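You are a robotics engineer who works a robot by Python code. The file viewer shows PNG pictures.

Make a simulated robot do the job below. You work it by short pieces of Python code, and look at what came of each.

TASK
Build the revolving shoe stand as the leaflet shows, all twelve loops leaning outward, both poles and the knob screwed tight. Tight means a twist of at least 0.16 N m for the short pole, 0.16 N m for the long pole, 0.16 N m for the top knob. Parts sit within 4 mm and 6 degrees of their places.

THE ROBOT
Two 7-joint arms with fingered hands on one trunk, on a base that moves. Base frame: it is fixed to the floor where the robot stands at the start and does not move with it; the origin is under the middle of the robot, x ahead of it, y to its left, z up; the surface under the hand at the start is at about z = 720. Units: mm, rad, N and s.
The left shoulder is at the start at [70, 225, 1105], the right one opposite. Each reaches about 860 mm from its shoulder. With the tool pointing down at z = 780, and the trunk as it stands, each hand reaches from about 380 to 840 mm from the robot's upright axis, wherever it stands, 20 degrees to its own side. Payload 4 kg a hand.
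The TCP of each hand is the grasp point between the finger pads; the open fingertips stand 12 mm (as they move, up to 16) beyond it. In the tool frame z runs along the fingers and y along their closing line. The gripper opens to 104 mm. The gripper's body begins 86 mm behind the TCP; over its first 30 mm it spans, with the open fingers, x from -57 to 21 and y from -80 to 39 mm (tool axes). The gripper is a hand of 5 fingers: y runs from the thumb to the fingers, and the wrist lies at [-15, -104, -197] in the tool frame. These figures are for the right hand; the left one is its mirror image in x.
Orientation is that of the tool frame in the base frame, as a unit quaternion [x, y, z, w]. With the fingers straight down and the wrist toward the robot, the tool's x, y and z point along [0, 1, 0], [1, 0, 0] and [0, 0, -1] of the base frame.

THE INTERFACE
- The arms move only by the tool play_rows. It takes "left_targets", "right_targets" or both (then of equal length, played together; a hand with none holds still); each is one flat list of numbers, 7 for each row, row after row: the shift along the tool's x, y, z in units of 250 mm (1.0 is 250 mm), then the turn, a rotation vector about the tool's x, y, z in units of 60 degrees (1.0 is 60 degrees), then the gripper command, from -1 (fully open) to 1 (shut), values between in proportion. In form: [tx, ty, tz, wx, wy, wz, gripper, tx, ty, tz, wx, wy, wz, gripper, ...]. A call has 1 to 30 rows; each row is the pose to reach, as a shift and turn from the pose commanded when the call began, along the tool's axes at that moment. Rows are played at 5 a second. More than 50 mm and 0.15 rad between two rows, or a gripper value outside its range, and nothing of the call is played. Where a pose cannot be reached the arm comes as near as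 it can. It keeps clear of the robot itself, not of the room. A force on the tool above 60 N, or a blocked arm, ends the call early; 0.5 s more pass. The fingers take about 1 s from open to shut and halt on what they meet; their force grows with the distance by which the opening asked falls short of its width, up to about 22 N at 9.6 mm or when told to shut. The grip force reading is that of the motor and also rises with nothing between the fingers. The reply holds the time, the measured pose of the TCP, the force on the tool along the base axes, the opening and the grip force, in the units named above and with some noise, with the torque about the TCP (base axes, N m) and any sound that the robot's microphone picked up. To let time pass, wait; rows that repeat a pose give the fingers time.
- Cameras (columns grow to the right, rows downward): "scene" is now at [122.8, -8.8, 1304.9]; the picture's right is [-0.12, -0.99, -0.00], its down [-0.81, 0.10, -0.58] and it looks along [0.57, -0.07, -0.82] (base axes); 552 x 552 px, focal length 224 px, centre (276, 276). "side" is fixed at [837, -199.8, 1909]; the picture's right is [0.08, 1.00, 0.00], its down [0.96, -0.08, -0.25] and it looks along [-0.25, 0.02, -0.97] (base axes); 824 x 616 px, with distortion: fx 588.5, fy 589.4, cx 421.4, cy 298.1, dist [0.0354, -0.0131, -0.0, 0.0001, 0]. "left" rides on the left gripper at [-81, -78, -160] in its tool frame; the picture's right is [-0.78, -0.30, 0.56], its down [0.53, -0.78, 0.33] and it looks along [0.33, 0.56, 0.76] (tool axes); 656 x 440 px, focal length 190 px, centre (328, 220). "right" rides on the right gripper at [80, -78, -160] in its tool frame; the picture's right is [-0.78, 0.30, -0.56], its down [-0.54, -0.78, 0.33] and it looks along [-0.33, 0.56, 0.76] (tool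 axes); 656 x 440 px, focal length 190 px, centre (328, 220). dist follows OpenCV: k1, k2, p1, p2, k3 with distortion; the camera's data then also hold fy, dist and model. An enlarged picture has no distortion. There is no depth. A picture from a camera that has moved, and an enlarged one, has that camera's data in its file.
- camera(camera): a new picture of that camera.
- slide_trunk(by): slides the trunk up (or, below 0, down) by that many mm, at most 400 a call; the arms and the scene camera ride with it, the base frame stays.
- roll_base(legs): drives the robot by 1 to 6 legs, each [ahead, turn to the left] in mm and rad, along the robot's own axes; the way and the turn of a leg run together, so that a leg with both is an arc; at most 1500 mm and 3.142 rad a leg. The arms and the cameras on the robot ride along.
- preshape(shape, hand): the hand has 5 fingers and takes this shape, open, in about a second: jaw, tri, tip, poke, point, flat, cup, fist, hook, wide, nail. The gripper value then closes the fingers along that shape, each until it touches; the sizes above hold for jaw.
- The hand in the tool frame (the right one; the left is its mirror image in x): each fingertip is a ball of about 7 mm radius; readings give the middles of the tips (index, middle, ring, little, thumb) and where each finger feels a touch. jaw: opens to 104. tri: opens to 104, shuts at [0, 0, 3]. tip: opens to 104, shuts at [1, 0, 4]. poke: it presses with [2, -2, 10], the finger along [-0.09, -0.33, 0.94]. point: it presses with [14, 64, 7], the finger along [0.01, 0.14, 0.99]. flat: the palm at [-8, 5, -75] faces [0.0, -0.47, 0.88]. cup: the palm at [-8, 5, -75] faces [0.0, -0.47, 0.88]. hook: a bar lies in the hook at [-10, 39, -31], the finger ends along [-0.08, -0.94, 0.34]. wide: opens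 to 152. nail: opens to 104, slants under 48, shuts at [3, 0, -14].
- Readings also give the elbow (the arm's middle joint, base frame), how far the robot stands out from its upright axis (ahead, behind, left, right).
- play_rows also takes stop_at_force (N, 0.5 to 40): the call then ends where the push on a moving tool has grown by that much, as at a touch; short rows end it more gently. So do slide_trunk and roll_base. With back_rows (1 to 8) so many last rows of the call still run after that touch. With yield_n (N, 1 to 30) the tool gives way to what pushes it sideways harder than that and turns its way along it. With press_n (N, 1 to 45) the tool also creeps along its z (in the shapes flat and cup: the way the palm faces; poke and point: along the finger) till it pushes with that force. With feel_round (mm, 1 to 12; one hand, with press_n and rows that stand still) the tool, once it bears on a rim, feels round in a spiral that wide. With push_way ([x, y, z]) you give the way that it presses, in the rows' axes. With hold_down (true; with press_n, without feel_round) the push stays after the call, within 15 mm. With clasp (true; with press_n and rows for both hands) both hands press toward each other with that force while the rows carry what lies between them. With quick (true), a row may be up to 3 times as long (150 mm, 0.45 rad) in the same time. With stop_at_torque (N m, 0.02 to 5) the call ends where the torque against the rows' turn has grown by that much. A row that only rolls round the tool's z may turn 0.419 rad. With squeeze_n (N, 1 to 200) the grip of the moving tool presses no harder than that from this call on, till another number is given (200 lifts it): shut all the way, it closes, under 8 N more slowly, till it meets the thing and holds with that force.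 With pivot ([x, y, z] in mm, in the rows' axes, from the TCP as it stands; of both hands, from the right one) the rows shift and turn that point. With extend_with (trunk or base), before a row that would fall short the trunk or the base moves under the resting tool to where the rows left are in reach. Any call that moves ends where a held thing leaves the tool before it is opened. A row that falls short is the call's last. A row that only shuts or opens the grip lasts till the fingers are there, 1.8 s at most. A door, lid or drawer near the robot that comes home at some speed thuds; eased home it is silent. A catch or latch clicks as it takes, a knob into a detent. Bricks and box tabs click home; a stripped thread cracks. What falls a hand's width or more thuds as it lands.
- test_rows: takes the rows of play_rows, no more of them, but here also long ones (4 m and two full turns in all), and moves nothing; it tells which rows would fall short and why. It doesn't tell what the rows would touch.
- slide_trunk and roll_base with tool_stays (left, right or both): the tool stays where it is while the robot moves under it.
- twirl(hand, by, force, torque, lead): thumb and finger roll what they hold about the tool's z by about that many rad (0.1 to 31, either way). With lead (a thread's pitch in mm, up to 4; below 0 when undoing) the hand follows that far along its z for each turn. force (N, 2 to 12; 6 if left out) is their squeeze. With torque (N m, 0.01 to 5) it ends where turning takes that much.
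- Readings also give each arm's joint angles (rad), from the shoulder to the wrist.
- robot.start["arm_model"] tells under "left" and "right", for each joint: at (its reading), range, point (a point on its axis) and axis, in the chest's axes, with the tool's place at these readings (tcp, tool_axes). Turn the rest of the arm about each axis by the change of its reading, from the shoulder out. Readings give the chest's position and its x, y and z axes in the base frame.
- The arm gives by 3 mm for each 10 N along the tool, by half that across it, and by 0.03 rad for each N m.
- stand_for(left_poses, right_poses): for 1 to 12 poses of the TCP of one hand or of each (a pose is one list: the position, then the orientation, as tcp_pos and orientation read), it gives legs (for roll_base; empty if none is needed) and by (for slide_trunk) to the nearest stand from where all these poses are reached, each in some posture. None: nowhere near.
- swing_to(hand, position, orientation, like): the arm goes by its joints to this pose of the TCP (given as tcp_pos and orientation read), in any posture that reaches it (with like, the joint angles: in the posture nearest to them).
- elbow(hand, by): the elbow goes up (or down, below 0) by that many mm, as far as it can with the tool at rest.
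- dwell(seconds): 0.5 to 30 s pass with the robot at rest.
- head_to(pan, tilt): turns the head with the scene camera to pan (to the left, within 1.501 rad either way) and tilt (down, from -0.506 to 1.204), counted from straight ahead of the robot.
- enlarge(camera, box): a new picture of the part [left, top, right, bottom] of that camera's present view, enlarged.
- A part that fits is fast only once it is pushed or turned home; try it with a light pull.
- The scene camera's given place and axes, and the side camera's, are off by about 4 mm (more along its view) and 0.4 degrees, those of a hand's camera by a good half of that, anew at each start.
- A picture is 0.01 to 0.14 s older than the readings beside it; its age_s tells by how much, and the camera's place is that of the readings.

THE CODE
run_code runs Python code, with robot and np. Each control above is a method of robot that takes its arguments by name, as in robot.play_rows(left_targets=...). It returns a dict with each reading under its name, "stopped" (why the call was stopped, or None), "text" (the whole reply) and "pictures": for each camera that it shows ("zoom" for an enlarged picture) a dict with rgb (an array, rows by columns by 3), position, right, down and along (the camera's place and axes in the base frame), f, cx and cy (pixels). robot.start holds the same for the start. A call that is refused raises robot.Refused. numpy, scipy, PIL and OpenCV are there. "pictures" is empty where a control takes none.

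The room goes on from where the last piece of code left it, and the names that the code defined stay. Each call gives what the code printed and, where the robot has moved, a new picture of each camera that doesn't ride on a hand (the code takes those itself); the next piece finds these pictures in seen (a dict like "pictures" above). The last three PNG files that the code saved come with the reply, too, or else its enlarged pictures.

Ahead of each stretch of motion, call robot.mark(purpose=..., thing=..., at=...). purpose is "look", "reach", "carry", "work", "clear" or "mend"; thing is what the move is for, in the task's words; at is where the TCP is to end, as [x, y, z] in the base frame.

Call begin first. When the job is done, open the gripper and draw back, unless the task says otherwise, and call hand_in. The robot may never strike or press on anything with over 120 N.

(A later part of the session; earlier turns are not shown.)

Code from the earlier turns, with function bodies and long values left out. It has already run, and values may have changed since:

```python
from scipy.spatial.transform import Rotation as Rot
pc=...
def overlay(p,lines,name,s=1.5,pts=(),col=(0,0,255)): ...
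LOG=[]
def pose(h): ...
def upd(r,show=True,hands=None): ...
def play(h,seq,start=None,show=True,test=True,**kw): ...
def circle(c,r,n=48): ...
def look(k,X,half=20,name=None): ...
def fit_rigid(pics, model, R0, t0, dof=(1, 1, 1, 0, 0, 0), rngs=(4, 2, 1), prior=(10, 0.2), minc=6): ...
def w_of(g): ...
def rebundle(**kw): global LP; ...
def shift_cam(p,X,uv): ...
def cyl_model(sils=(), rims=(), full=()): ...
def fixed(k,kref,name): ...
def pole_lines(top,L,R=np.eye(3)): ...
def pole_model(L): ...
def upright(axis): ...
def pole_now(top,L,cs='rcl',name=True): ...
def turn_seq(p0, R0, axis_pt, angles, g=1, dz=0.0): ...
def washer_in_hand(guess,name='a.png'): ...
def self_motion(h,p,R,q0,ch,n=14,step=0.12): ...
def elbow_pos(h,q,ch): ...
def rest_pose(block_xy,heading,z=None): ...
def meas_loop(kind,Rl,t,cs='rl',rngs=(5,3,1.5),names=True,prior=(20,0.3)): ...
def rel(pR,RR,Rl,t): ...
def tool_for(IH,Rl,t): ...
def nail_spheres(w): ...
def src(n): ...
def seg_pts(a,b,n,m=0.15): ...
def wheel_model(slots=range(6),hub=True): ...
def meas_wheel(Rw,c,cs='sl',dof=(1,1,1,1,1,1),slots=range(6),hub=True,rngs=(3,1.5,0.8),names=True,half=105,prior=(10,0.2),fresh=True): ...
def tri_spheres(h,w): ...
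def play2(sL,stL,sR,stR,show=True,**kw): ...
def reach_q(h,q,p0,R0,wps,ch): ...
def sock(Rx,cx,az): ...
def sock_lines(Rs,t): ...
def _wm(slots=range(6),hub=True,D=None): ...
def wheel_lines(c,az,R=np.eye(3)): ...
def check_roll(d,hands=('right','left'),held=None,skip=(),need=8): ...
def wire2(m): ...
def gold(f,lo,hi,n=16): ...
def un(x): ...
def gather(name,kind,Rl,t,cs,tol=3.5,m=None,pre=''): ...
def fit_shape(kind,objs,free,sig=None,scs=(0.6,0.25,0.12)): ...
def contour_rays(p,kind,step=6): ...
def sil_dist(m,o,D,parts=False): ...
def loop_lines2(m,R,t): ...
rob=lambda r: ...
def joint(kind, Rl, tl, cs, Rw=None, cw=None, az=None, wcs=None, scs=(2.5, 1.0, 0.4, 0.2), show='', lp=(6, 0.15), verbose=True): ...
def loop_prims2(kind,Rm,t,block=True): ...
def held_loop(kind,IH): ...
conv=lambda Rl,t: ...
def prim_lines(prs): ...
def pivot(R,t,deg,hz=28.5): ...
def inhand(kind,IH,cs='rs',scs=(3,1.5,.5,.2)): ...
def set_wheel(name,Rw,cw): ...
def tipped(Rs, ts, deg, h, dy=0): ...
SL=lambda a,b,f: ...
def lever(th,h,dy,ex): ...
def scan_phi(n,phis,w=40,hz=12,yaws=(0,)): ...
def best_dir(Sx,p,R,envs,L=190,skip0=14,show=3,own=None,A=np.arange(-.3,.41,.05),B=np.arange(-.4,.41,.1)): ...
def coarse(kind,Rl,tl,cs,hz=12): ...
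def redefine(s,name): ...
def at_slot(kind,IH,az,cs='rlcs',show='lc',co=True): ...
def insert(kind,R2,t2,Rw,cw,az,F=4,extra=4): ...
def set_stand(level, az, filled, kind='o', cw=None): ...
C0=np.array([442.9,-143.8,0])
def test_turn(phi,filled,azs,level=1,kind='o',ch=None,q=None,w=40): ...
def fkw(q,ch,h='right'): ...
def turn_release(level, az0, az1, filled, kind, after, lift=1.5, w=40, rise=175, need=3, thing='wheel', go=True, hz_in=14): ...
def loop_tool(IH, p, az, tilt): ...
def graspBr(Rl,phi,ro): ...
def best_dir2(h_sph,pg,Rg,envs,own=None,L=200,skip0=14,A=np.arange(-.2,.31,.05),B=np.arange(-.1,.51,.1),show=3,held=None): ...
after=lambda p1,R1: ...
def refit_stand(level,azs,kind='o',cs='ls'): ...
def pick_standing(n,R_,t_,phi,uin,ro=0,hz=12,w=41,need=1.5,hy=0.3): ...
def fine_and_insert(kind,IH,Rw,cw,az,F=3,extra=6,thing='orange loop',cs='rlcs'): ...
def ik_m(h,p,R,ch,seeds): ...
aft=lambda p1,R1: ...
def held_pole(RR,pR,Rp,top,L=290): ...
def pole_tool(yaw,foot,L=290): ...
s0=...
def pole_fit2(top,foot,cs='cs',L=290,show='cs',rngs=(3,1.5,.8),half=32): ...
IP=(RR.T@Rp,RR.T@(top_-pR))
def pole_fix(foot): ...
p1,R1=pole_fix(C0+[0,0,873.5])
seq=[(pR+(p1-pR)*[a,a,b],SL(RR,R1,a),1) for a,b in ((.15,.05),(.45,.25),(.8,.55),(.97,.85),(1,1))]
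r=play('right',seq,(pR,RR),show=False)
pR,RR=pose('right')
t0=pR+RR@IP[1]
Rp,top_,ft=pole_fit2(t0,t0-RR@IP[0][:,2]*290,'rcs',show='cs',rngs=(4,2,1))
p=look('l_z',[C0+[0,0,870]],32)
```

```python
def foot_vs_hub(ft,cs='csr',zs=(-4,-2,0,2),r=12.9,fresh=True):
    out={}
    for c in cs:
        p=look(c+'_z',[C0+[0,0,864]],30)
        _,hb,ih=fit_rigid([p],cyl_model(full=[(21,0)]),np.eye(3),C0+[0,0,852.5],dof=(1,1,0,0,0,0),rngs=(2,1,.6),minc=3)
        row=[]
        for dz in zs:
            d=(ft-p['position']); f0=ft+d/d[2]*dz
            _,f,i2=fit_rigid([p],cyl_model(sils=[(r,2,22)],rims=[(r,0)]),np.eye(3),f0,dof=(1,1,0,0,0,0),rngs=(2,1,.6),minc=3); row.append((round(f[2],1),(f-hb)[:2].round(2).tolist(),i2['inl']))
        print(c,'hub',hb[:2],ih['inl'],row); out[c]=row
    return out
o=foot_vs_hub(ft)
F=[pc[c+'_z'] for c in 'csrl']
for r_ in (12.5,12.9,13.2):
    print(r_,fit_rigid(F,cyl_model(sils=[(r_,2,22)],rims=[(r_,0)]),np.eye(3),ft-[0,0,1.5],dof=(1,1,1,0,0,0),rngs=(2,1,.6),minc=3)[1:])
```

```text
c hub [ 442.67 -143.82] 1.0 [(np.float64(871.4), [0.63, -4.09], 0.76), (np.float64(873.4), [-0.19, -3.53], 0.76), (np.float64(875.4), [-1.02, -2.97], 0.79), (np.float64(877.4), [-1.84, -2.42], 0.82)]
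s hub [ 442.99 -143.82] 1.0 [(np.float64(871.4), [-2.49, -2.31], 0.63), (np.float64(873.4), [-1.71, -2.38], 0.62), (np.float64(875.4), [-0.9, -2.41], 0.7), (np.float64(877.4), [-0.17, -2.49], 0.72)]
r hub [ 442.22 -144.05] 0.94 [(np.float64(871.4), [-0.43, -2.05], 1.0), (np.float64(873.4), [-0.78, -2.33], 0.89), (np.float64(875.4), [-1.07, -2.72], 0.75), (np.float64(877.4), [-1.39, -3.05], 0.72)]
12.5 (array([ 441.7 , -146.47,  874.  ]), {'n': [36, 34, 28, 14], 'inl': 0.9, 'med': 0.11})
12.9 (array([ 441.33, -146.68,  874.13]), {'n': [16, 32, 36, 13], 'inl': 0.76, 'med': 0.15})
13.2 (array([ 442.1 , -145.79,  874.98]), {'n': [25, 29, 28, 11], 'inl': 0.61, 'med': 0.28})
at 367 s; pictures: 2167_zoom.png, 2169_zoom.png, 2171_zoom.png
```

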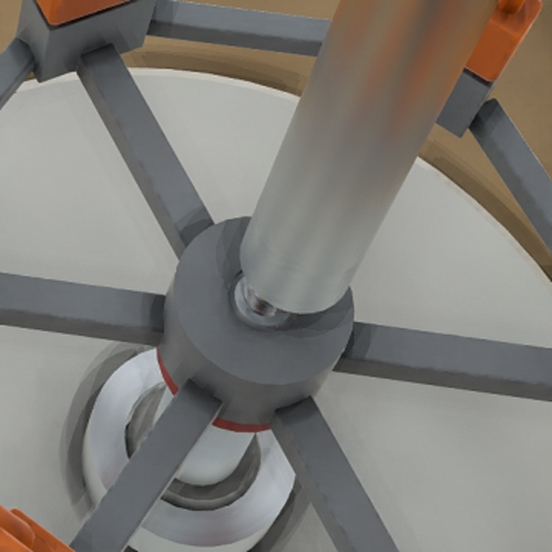

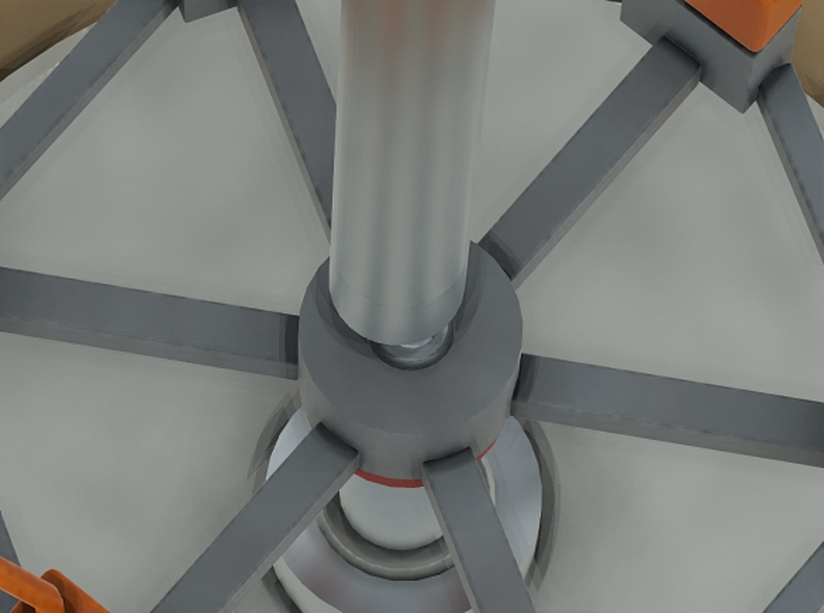

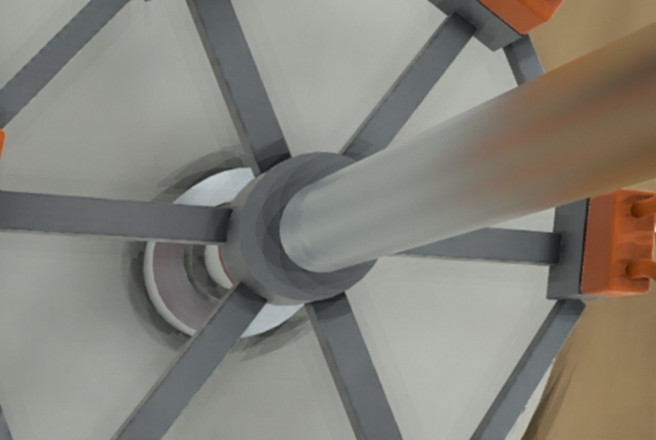

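```python
pR,RR=pose('right'); d=np.array([1.0,2.6,-3.5])
r=play('right',[(pR+d*f,RR,1) for f in (.4,.85,1)],(pR,RR),show=False); print(r['stopped'],r['right_contact_force'],pose('right')[0]-pR)
ft=np.array([441.8,-146.4,875.2])+d; o=foot_vs_hub(ft,zs=(-1.5,0,1.5),r=12.6)
p=look('l_z',[C0+[0,0,870]],32)
```

```text
None [-0.6, 0.5, -2.3] [ 1.81  2.38 -4.3 ]
c hub [ 442.7  -143.85] 0.95 [(np.float64(870.2), [2.24, -0.41], 0.6), (np.float64(871.7), [1.65, 0.06], 0.55), (np.float64(873.2), [0.97, 0.7], 0.68)]
s hub [ 442.97 -143.8 ] 1.0 [(np.float64(870.2), [3.89, 0.82], 0.92), (np.float64(871.7), [3.87, 0.82], 1.0), (np.float64(873.2), [4.39, 0.74], 1.0)]
r hub [ 442.75 -143.81] 0.95 [(np.float64(870.2), [1.43, 1.37], 0.91), (np.float64(871.7), [1.02, 1.11], 0.8), (np.float64(873.2), [1.79, -1.31], 0.86)]
at 368 s; pictures: scene, side, 2179_zoom.png, 2181_zoom.png, 2183_zoom.png
```

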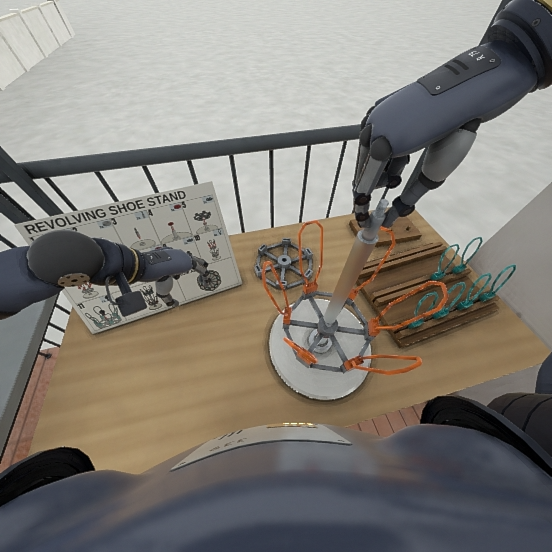

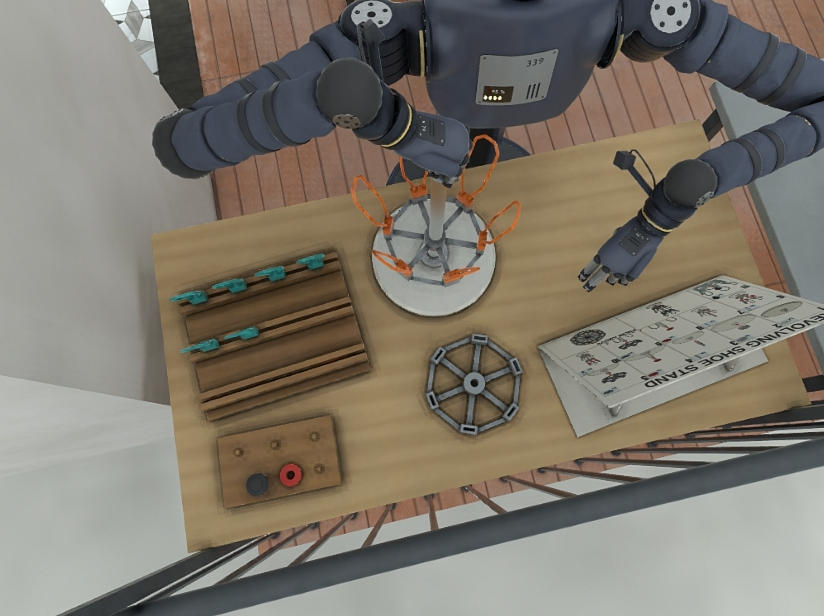

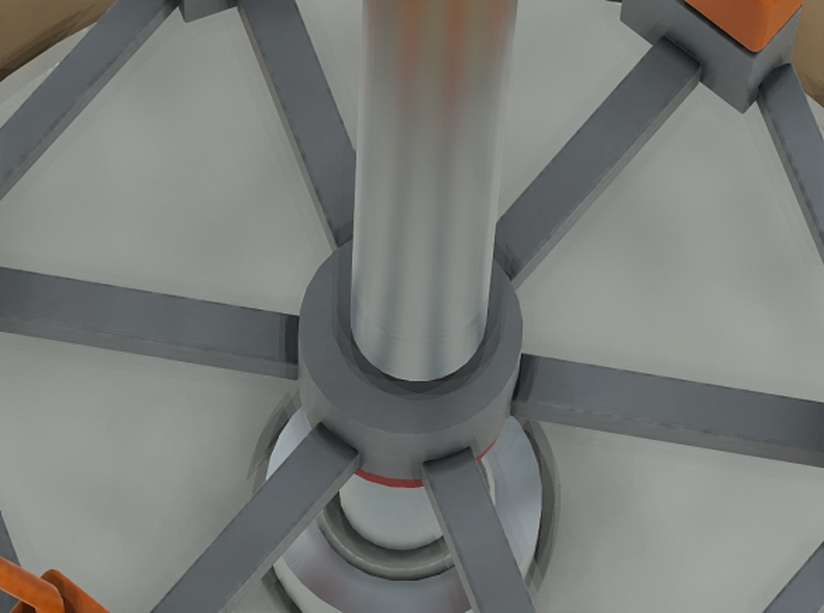

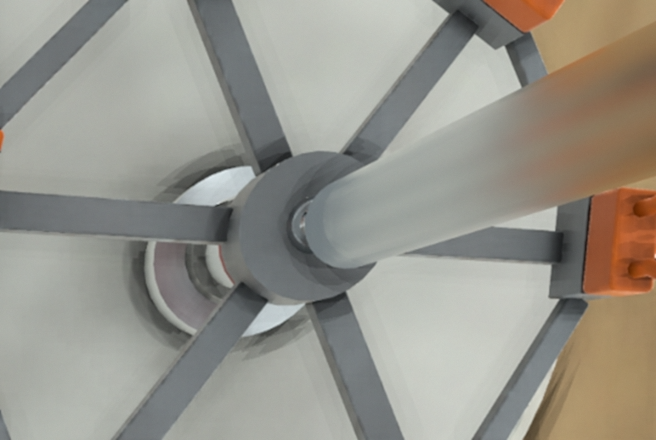

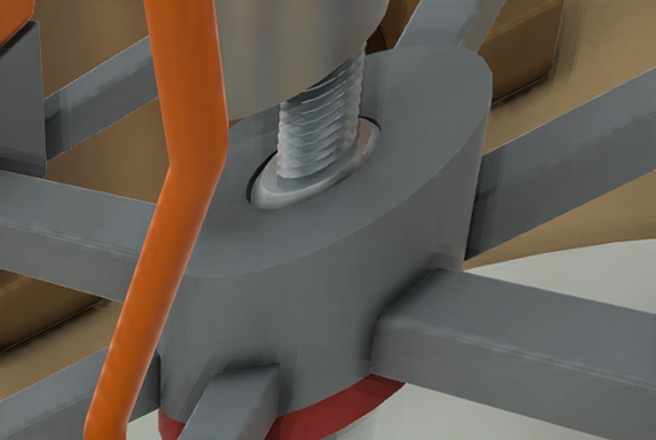

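```python
def foot4(g,cs='csrl',r=12.6,rngs=(2.5,1.2,.6)):
    F=[look(c+'_z',[C0+[0,0,864]],30) for c in cs]
    _,f,info=fit_rigid(F,cyl_model(sils=[(r,2,22)],rims=[(r,0)]),np.eye(3),np.array(g),dof=(1,1,1,0,0,0),rngs=rngs,minc=3); print('foot',f,'off',(f-C0)[:2],info)
    for c,n in zip('csl','abc'): overlay(pc[c+'_z'],circle(f,r)+circle(C0+[0,0,869],3.9),n+'.png',1.3)
    return f
ft=foot4([446.3,-143,871]); o=foot_vs_hub(ft,zs=(-1,0,1),r=12.6)
pR,RR=pose('right'); Rp,top_,_=pole_fit2(pR+RR@IP[1],ft,'rcs',show='')
```

```text
foot [ 447.69 -143.18  870.62] off [4.79 0.62] {'n': [34, 36, 35, 13], 'inl': 0.94, 'med': 0.13}
c hub [ 442.72 -143.85] 0.9 [(np.float64(869.6), [5.39, 0.07], 0.92), (np.float64(870.6), [4.98, 0.35], 0.94), (np.float64(871.6), [4.6, 0.65], 0.92)]
s hub [ 442.96 -143.8 ] 1.0 [(np.float64(869.6), [4.33, 0.73], 1.0), (np.float64(870.6), [4.7, 0.67], 1.0), (np.float64(871.6), [5.07, 0.62], 1.0)]
r hub [ 442.77 -143.78] 0.9 [(np.float64(869.6), [5.28, 0.91], 0.97), (np.float64(870.6), [5.08, 0.75], 0.94), (np.float64(871.6), [4.9, 0.6], 0.94)]
rcs top [ 444.73 -142.07 1161.33] axis [-0.0097, 0.0042, 0.9999] foot [ 447.54 -143.3   871.34] {'n': [144, 149, 118, 87, 69, 67], 'inl': 0.83, 'med': 0.12}
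at 368 s; pictures: a.png, b.png, c.png
```

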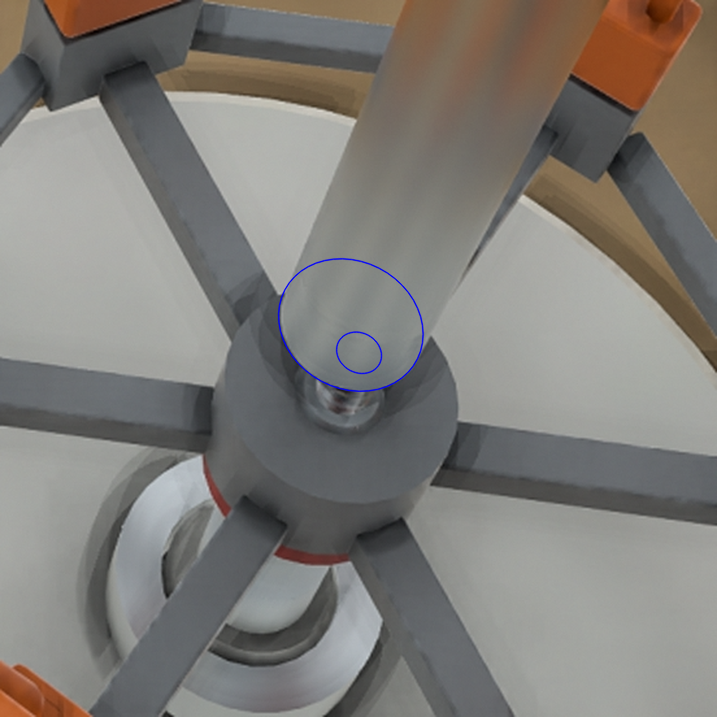

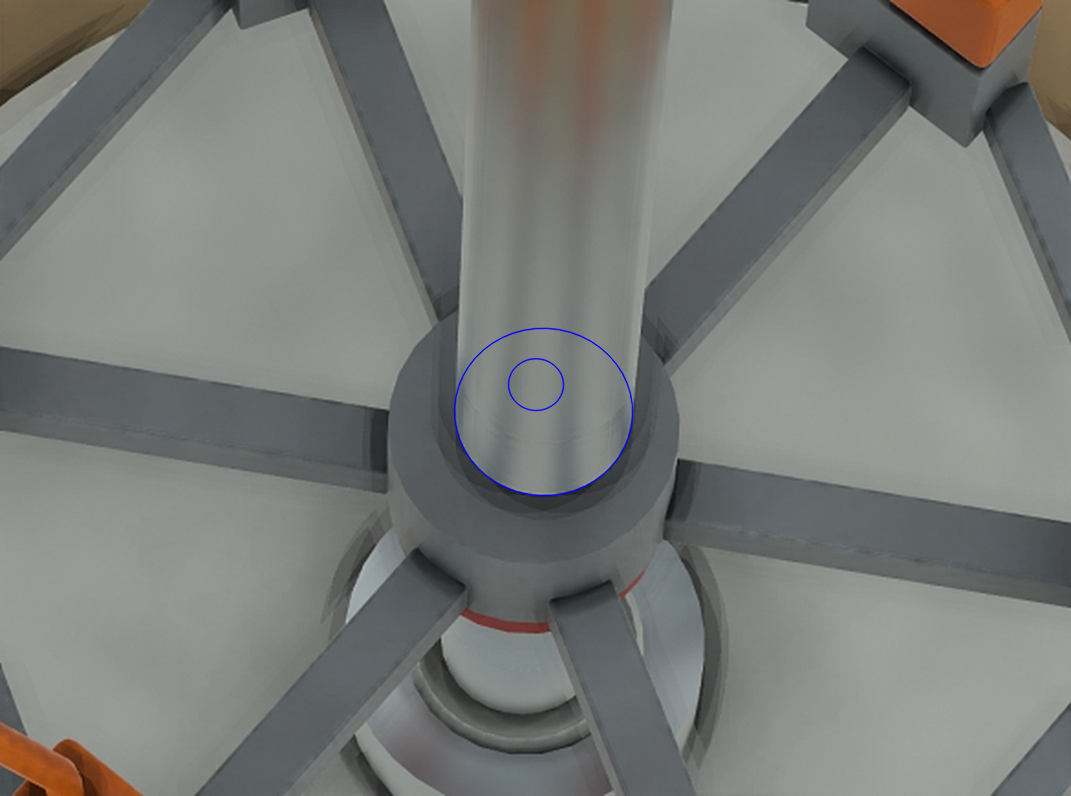

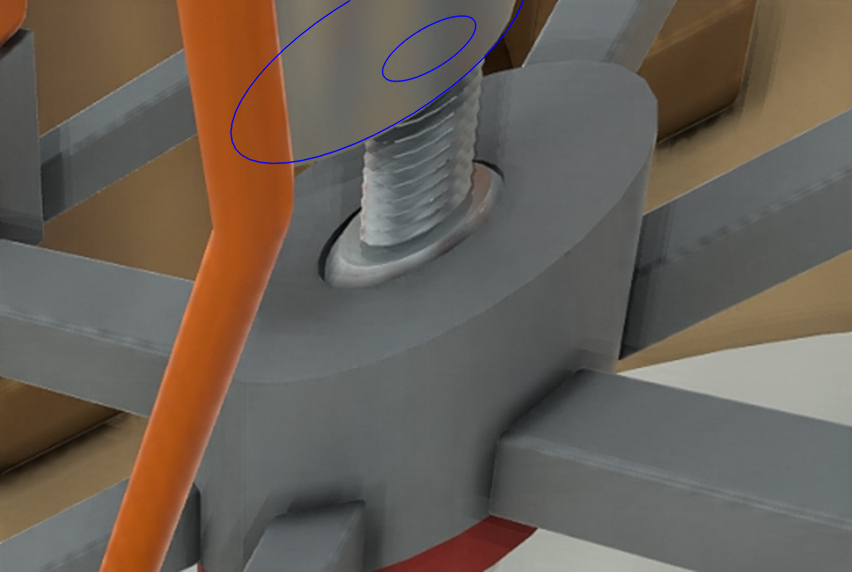

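```python
print((RR.T@Rp)[:,2].round(4).tolist(),IP[0][:,2].round(4).tolist())
for L_ in LOG[-4:]:
    R_=Rot.from_quat(L_['right_orientation']).as_matrix(); print(L_['clock'],L_['right_tcp_pos'],R_[:,2].round(4).tolist(),L_['right_joint angles'])
for i in range(3): print(pose('right')[1][:,2].round(4).tolist()); 
ft2=foot4(ft)
```

```text
[-0.0098, 0.0176, -0.9998] [-0.0255, 0.0152, -0.9996]
360.3 [856.0, -397.7, 1050.9] [-0.0014, 0.0042, -1.0] [1.703, 0.759, -1.293, 0.913, 1.332, -1.279, 0.141]
366.0 [444.5, -144.9, 1152.9] [-0.0032, 0.0182, -0.9998] [1.785, 0.997, -0.88, 2.135, 2.285, -1.532, -0.054]
367.3 [446.3, -143.8, 1143.7] [0.0205, 0.0111, -0.9997] [1.766, 1.009, -0.878, 2.161, 2.26, -1.515, -0.075]
368.1 [448.0, -141.7, 1139.6] [0.0205, 0.0111, -0.9997] [1.768, 1.014, -0.901, 2.171, 2.255, -1.496, -0.08]
[0.021, 0.0125, -0.9997]
[0.021, 0.0125, -0.9997]
[0.021, 0.0125, -0.9997]
foot [ 447.69 -143.17  870.63] off [4.79 0.63] {'n': [34, 36, 35, 13], 'inl': 0.94, 'med': 0.13}
at 368 s; pictures: a.png, b.png, c.png
```

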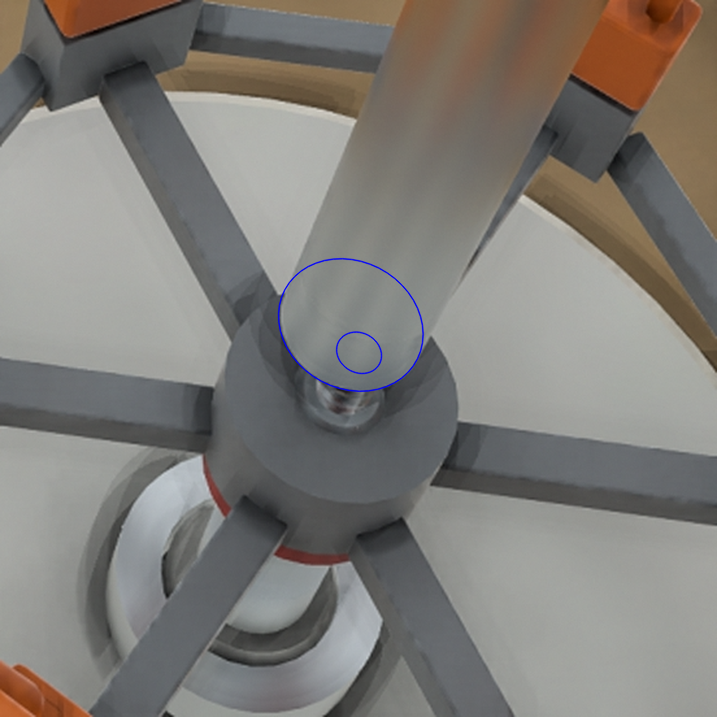

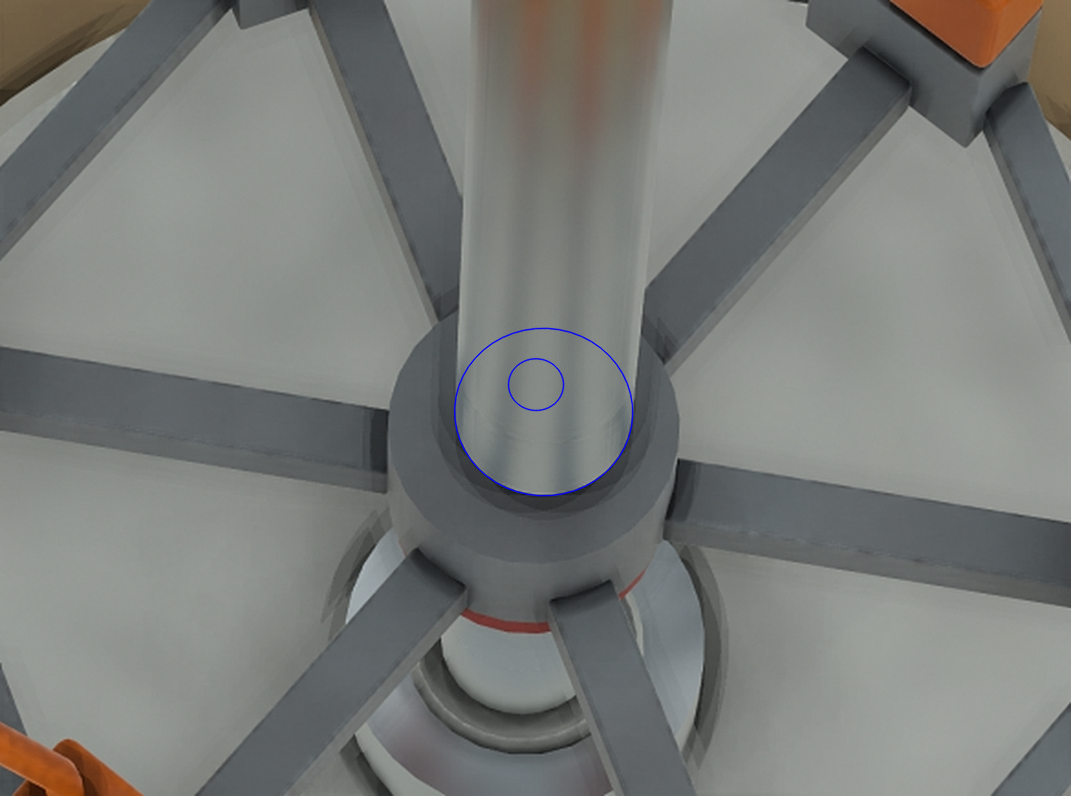

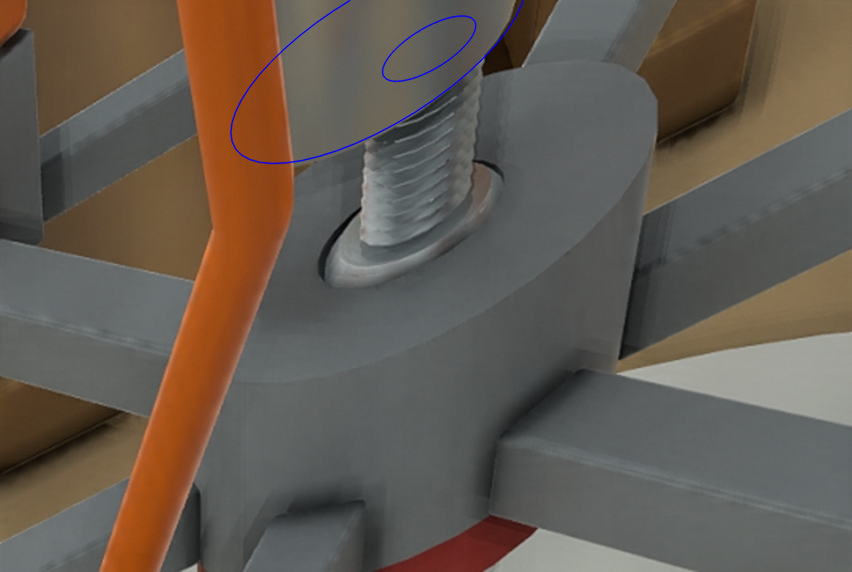

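```python
def foot_any(g,cs='csrl'):
    F=[look(c+'_z',[C0+[0,0,864]],30) for c in cs]; best=[]
    for dx in (-9,-6,-3,0,3):
        _,f,info=fit_rigid(F,cyl_model(sils=[(12.6,2,22)],rims=[(12.6,0)]),np.eye(3),np.array(g)+[dx,0,0],dof=(1,1,1,0,0,0),rngs=(2.5,1.2,.6),minc=3); best.append((info['inl']*sum(info['n']),f,info))
    _,f,info=max(best,key=lambda x:x[0]); print('foot',f,'off',(f-C0)[:2],info); return f
r=upd(robot.dwell(seconds=1.0),False); print(r['clock'],r.get('right_mean force')); ft=foot_any(ft)
```

```text
369.1 [-0.14, -0.09, -1.83]
foot [ 446.3  -143.62  870.49] off [3.4  0.18] {'n': [36, 36, 35, 13], 'inl': 0.98, 'med': 0.12}
at 369 s; pictures: scene, side, 2227_zoom.png, 2229_zoom.png, 2231_zoom.png
```

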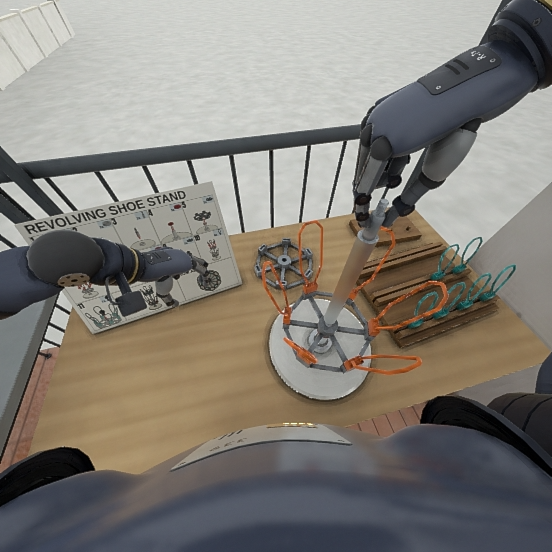

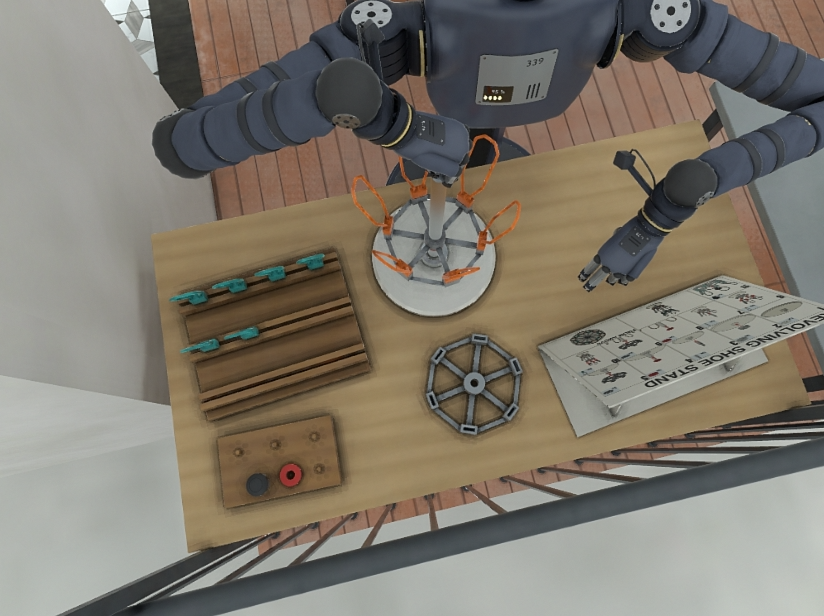

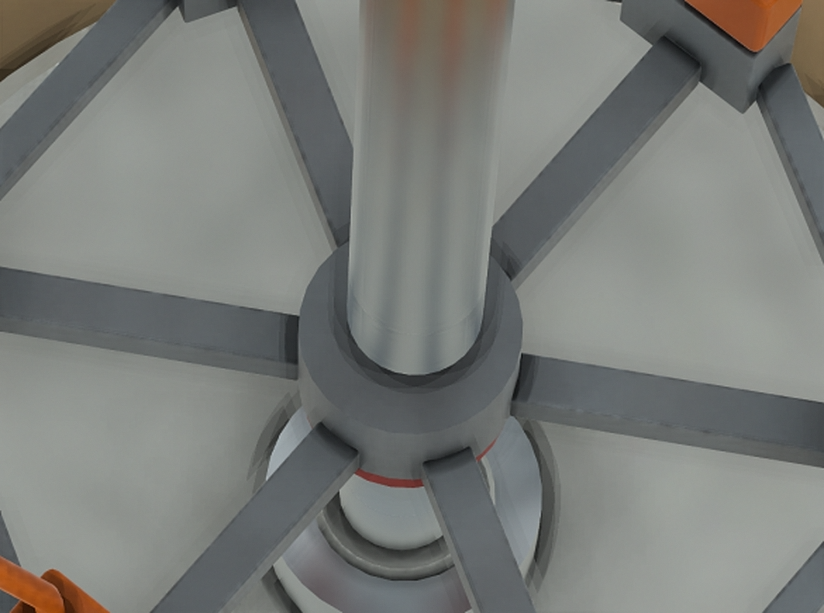

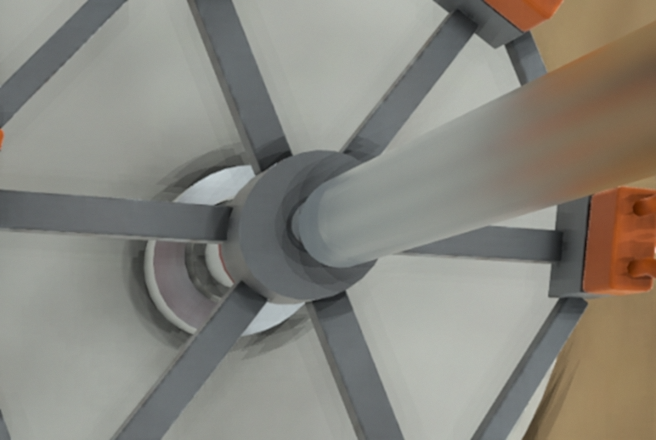

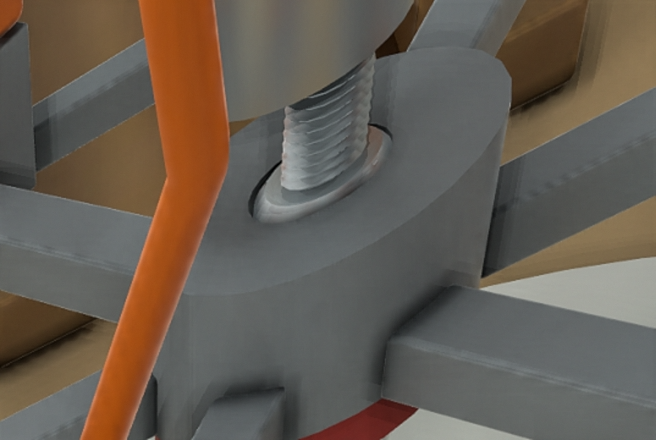

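```python
pR,RR=pose('right'); d=np.array([-1.9,-0.5,0])
r=play('right',[(pR+d*f,RR,1) for f in (.25,.5,.75,1,1,1,1,1)],(pR,RR),show=False); print(r['clock'],r['stopped'],pose('right')[0]-pR)
ft=foot_any(ft+[1,0,0]); pR,RR=pose('right'); Rp,top_,_=pole_fit2(pR+RR@IP[1],ft,'rcs',show='')
```

```text
370.7 None [-4.33 -0.67 -0.51]
foot [ 443.3  -143.47  870.3 ] off [0.4  0.33] {'n': [36, 36, 11, 19], 'inl': 0.87, 'med': 0.16}
rcs top [ 441.67 -141.54 1158.78] axis [-0.0048, 0.0066, 1.0] foot [ 443.06 -143.44  868.79] {'n': [133, 135, 116, 76, 65, 69], 'inl': 0.8, 'med': 0.15}
at 371 s; pictures: scene, side, 2253_zoom.png, 2255_zoom.png, 2257_zoom.png
```

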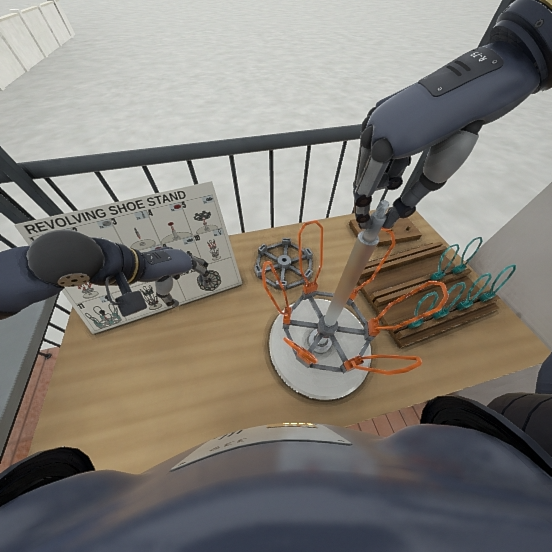

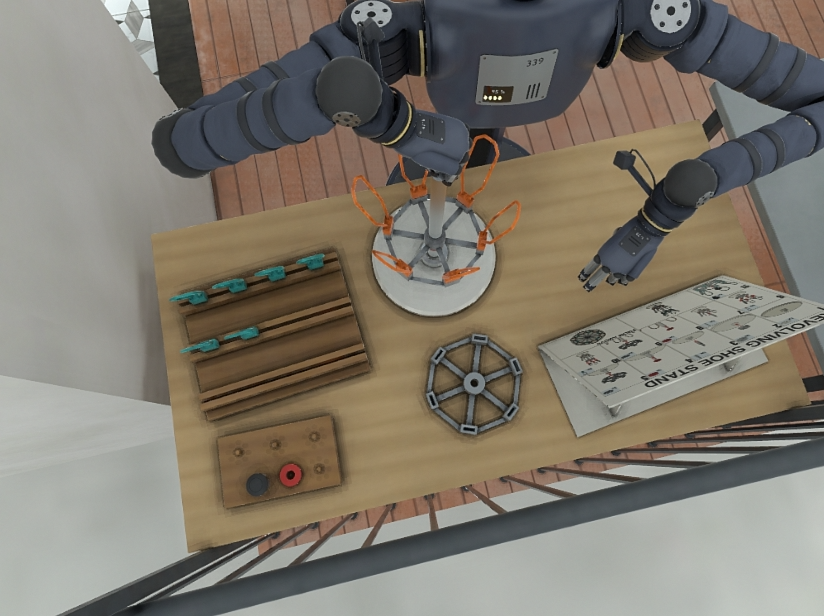

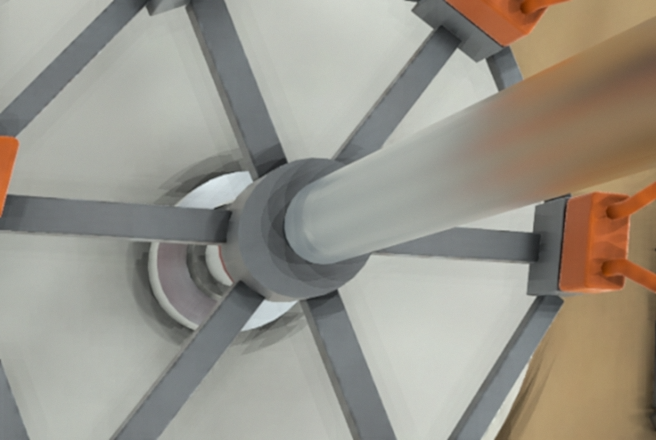

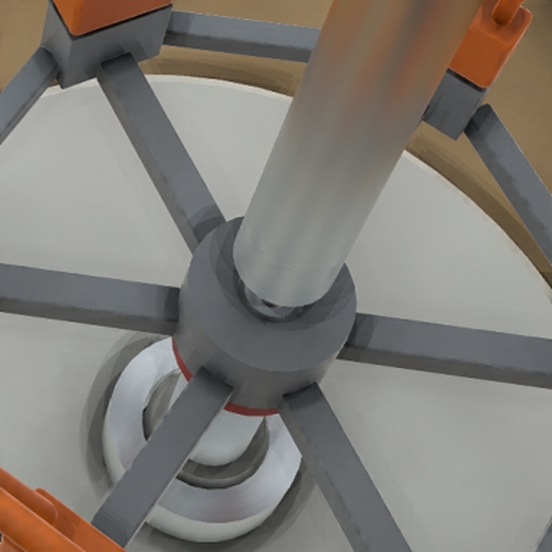

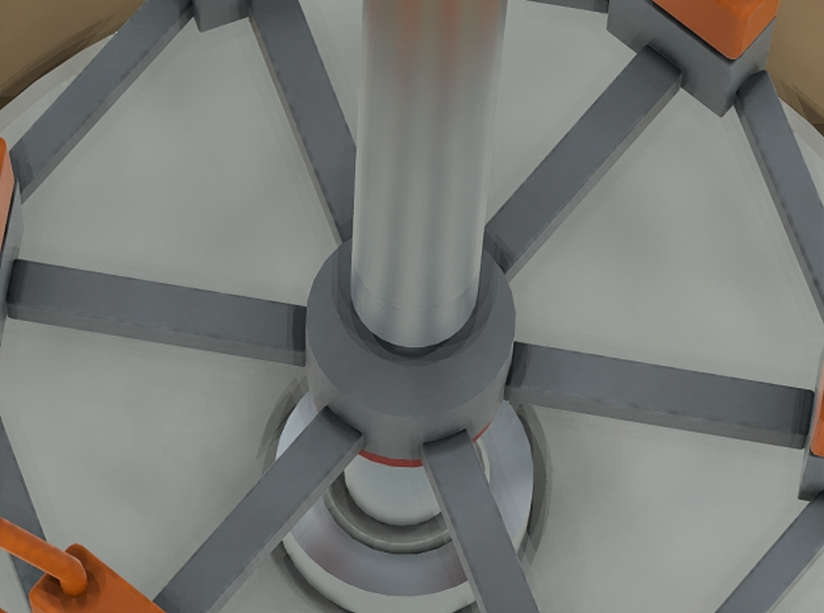

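```python
pR,RR=pose('right'); z0=pR[2]
robot.mark(purpose='work',thing='long pole',at=(pR-[0,0,17]).tolist())
seq=[(pR+[0.8*f,-1.6*f,-h],RR,1) for h,f in ((1.5,0),(3,0),(5,0.2),(7.5,0.6),(10,1),(12.5,1),(15,1),(17,1))]
r=play('right',seq,(pR,RR),stop_at_force=3); print(pose('right')[0]-pR)
ft=foot4(ft+[-.4,-.3,pose('right')[0][2]-z0]); pR,RR=pose('right'); Rp,top_,_=pole_fit2(pR+RR@IP[1],ft,'rcs',show='')
```

```text
t 372.8 stopped: stopped in row 8 (right hand): the force on the tool changed by as much as was asked; the commanded pose now lies on the row's line, as far along as the tool got
   right_tcp_pos: [445.0, -143.4, 1128.9]
   right_contact_force: [0.0, 1.0, -1.3]
   right_wrist_torque: [0.03, 0.0, -0.02]
   right_width: 11.3
   right_finger_force: 15.7
   right_fingertips: [[3.1, 10.6, 3.9], [-9.0, -1.6, -59.2], [-25.3, -4.1, -65.8], [-37.3, -4.7, -70.8], [2.8, -12.4, 3.2]]
   right_touch: [[2.4, 8.2, 3.8], -, -, -, [2.4, -7.9, 3.0]]
   right_joint angles: [1.738, 1.037, -0.899, 2.204, 2.243, -1.477, -0.089]
   right joints allow a turn about the tool's z of: [3.665, -2.793]
   stopped in row 8 (right hand): the force on the tool changed by as much as was asked; the commanded pose now lies on the row's line, as far along as the tool got
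[  0.81  -0.38 -10.19]
foot [ 442.59 -143.64  859.33] off [-0.31  0.16] {'n': [36, 36, 6, 27], 'inl': 0.9, 'med': 0.14}
rcs top [ 441.63 -143.12 1150.61] axis [-0.001, 0.0006, 1.0] foot [ 441.92 -143.28  860.61] {'n': [137, 141, 100, 80, 72, 58], 'inl': 0.8, 'med': 0.14}
at 373 s; pictures: scene, side, a.png, b.png, c.png
```

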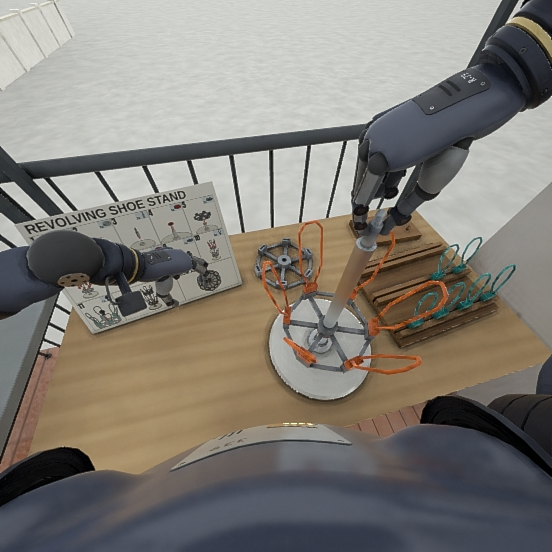

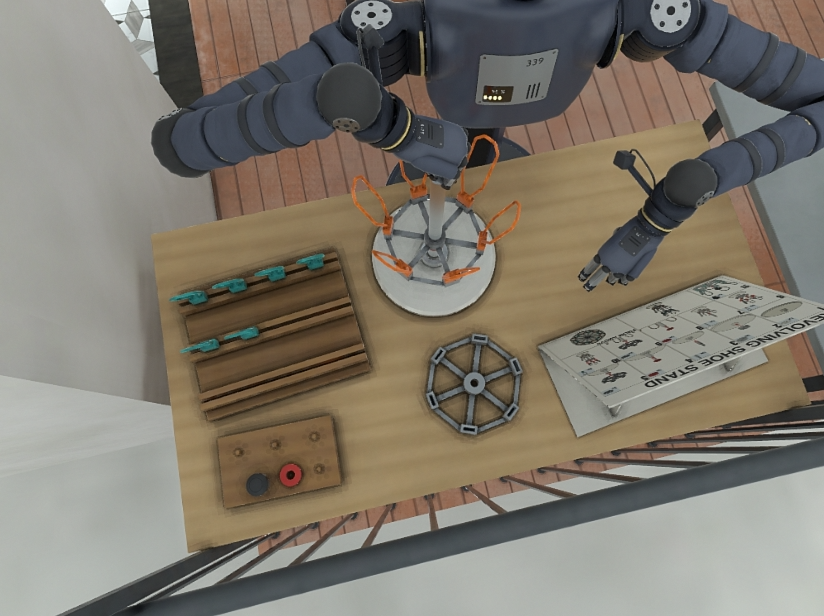

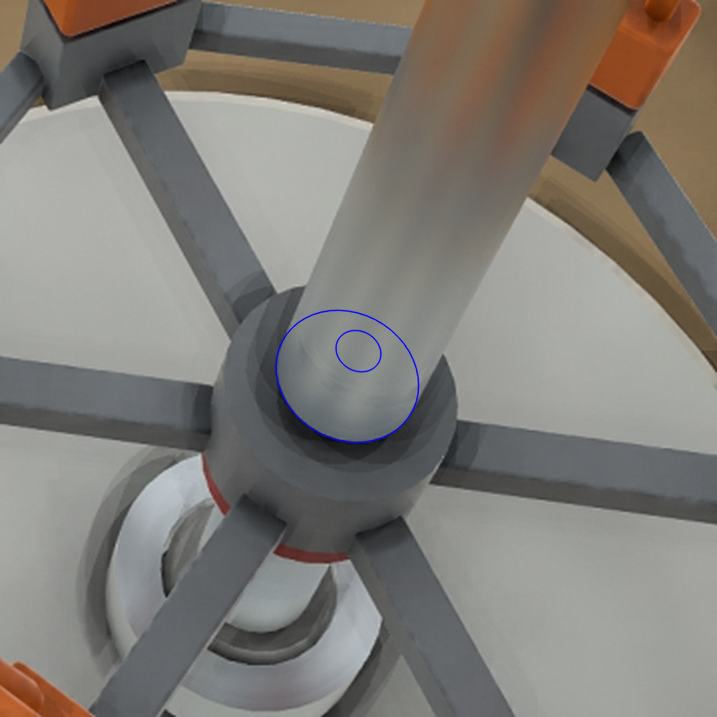

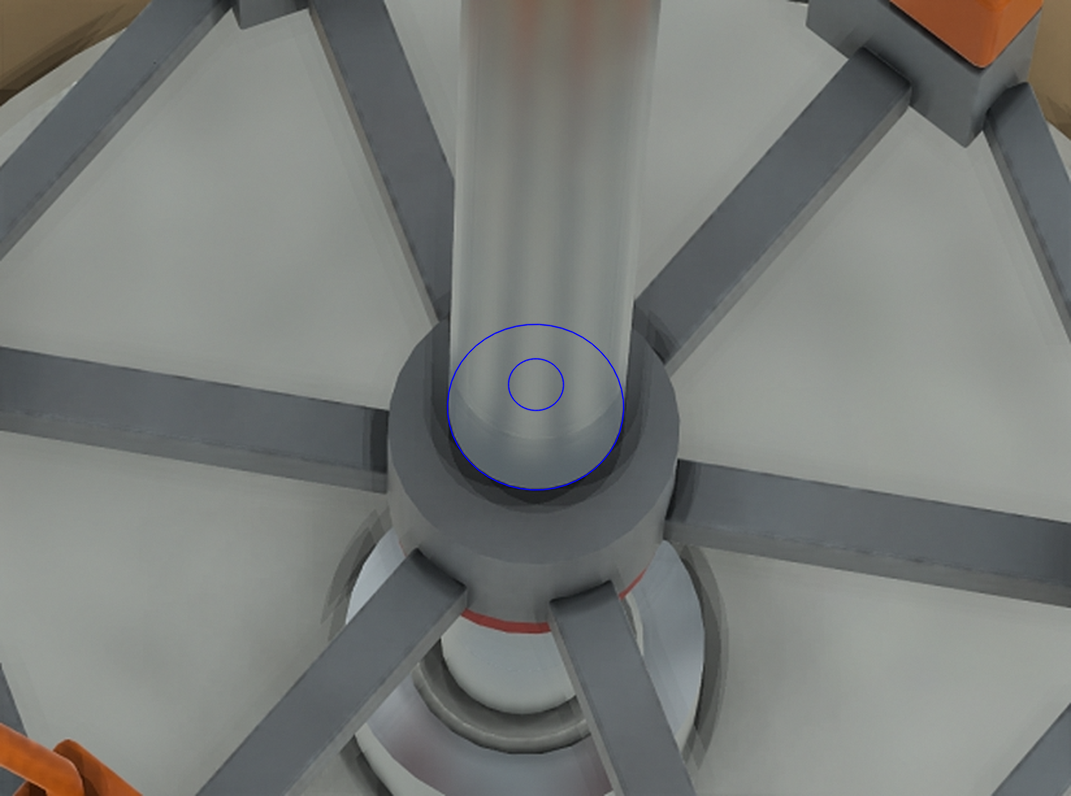

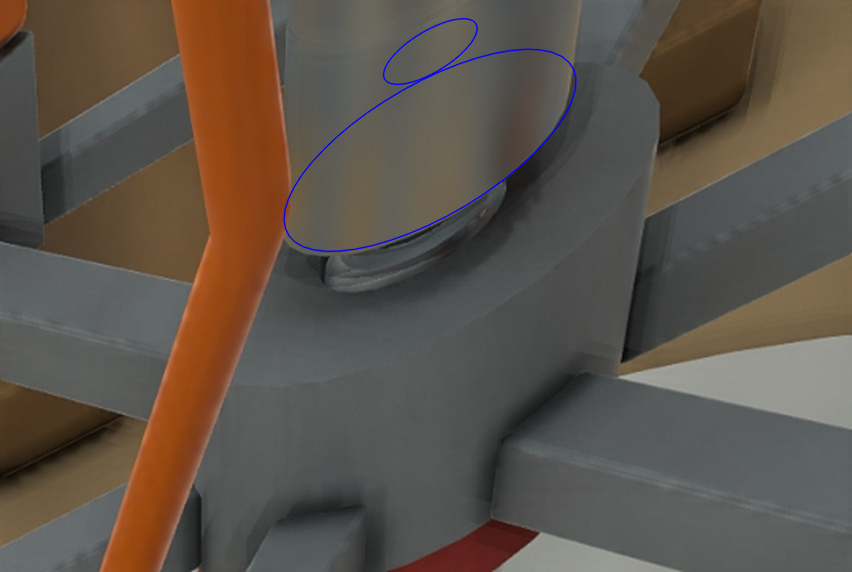

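```python
r=upd(robot.twirl(hand='right',by=30,force=8,lead=1.5,torque=0.06),True,['right'])
ft=foot4(ft-[0,0,4],rngs=(4,2,1,.6))
```

```text
t 457.2 stopped: the grip shut on nothing
   right_tcp_pos: [430.1, -151.9, 1122.9]
   right_contact_force: [-0.4, 0.7, 0.1]
   right_mean force: [0.11, -1.95, 0.05]
   right_wrist_torque: [0.0, 0.03, 0.0]
   right_width: 0.1
   right_finger_force: 22.1
   right_fingertips: [[2.7, 5.2, 4.1], [-9.0, -1.8, -57.6], [-24.8, -4.5, -64.9], [-37.4, -4.7, -70.1], [-3.3, -0.8, 1.8]]
   right_joint angles: [2.55, 0.754, -1.477, 2.431, 2.023, -1.827, 2.04]
   fingers rolled: 24.993
   strokes: 28
   stopped: the grip shut on nothing
foot [ 442.78 -143.68  853.02] off [-0.12  0.12] {'n': [36, 36, 8, 33], 'inl': 0.8, 'med': 0.15}
at 458 s; pictures: scene, side, a.png, b.png, c.png
```

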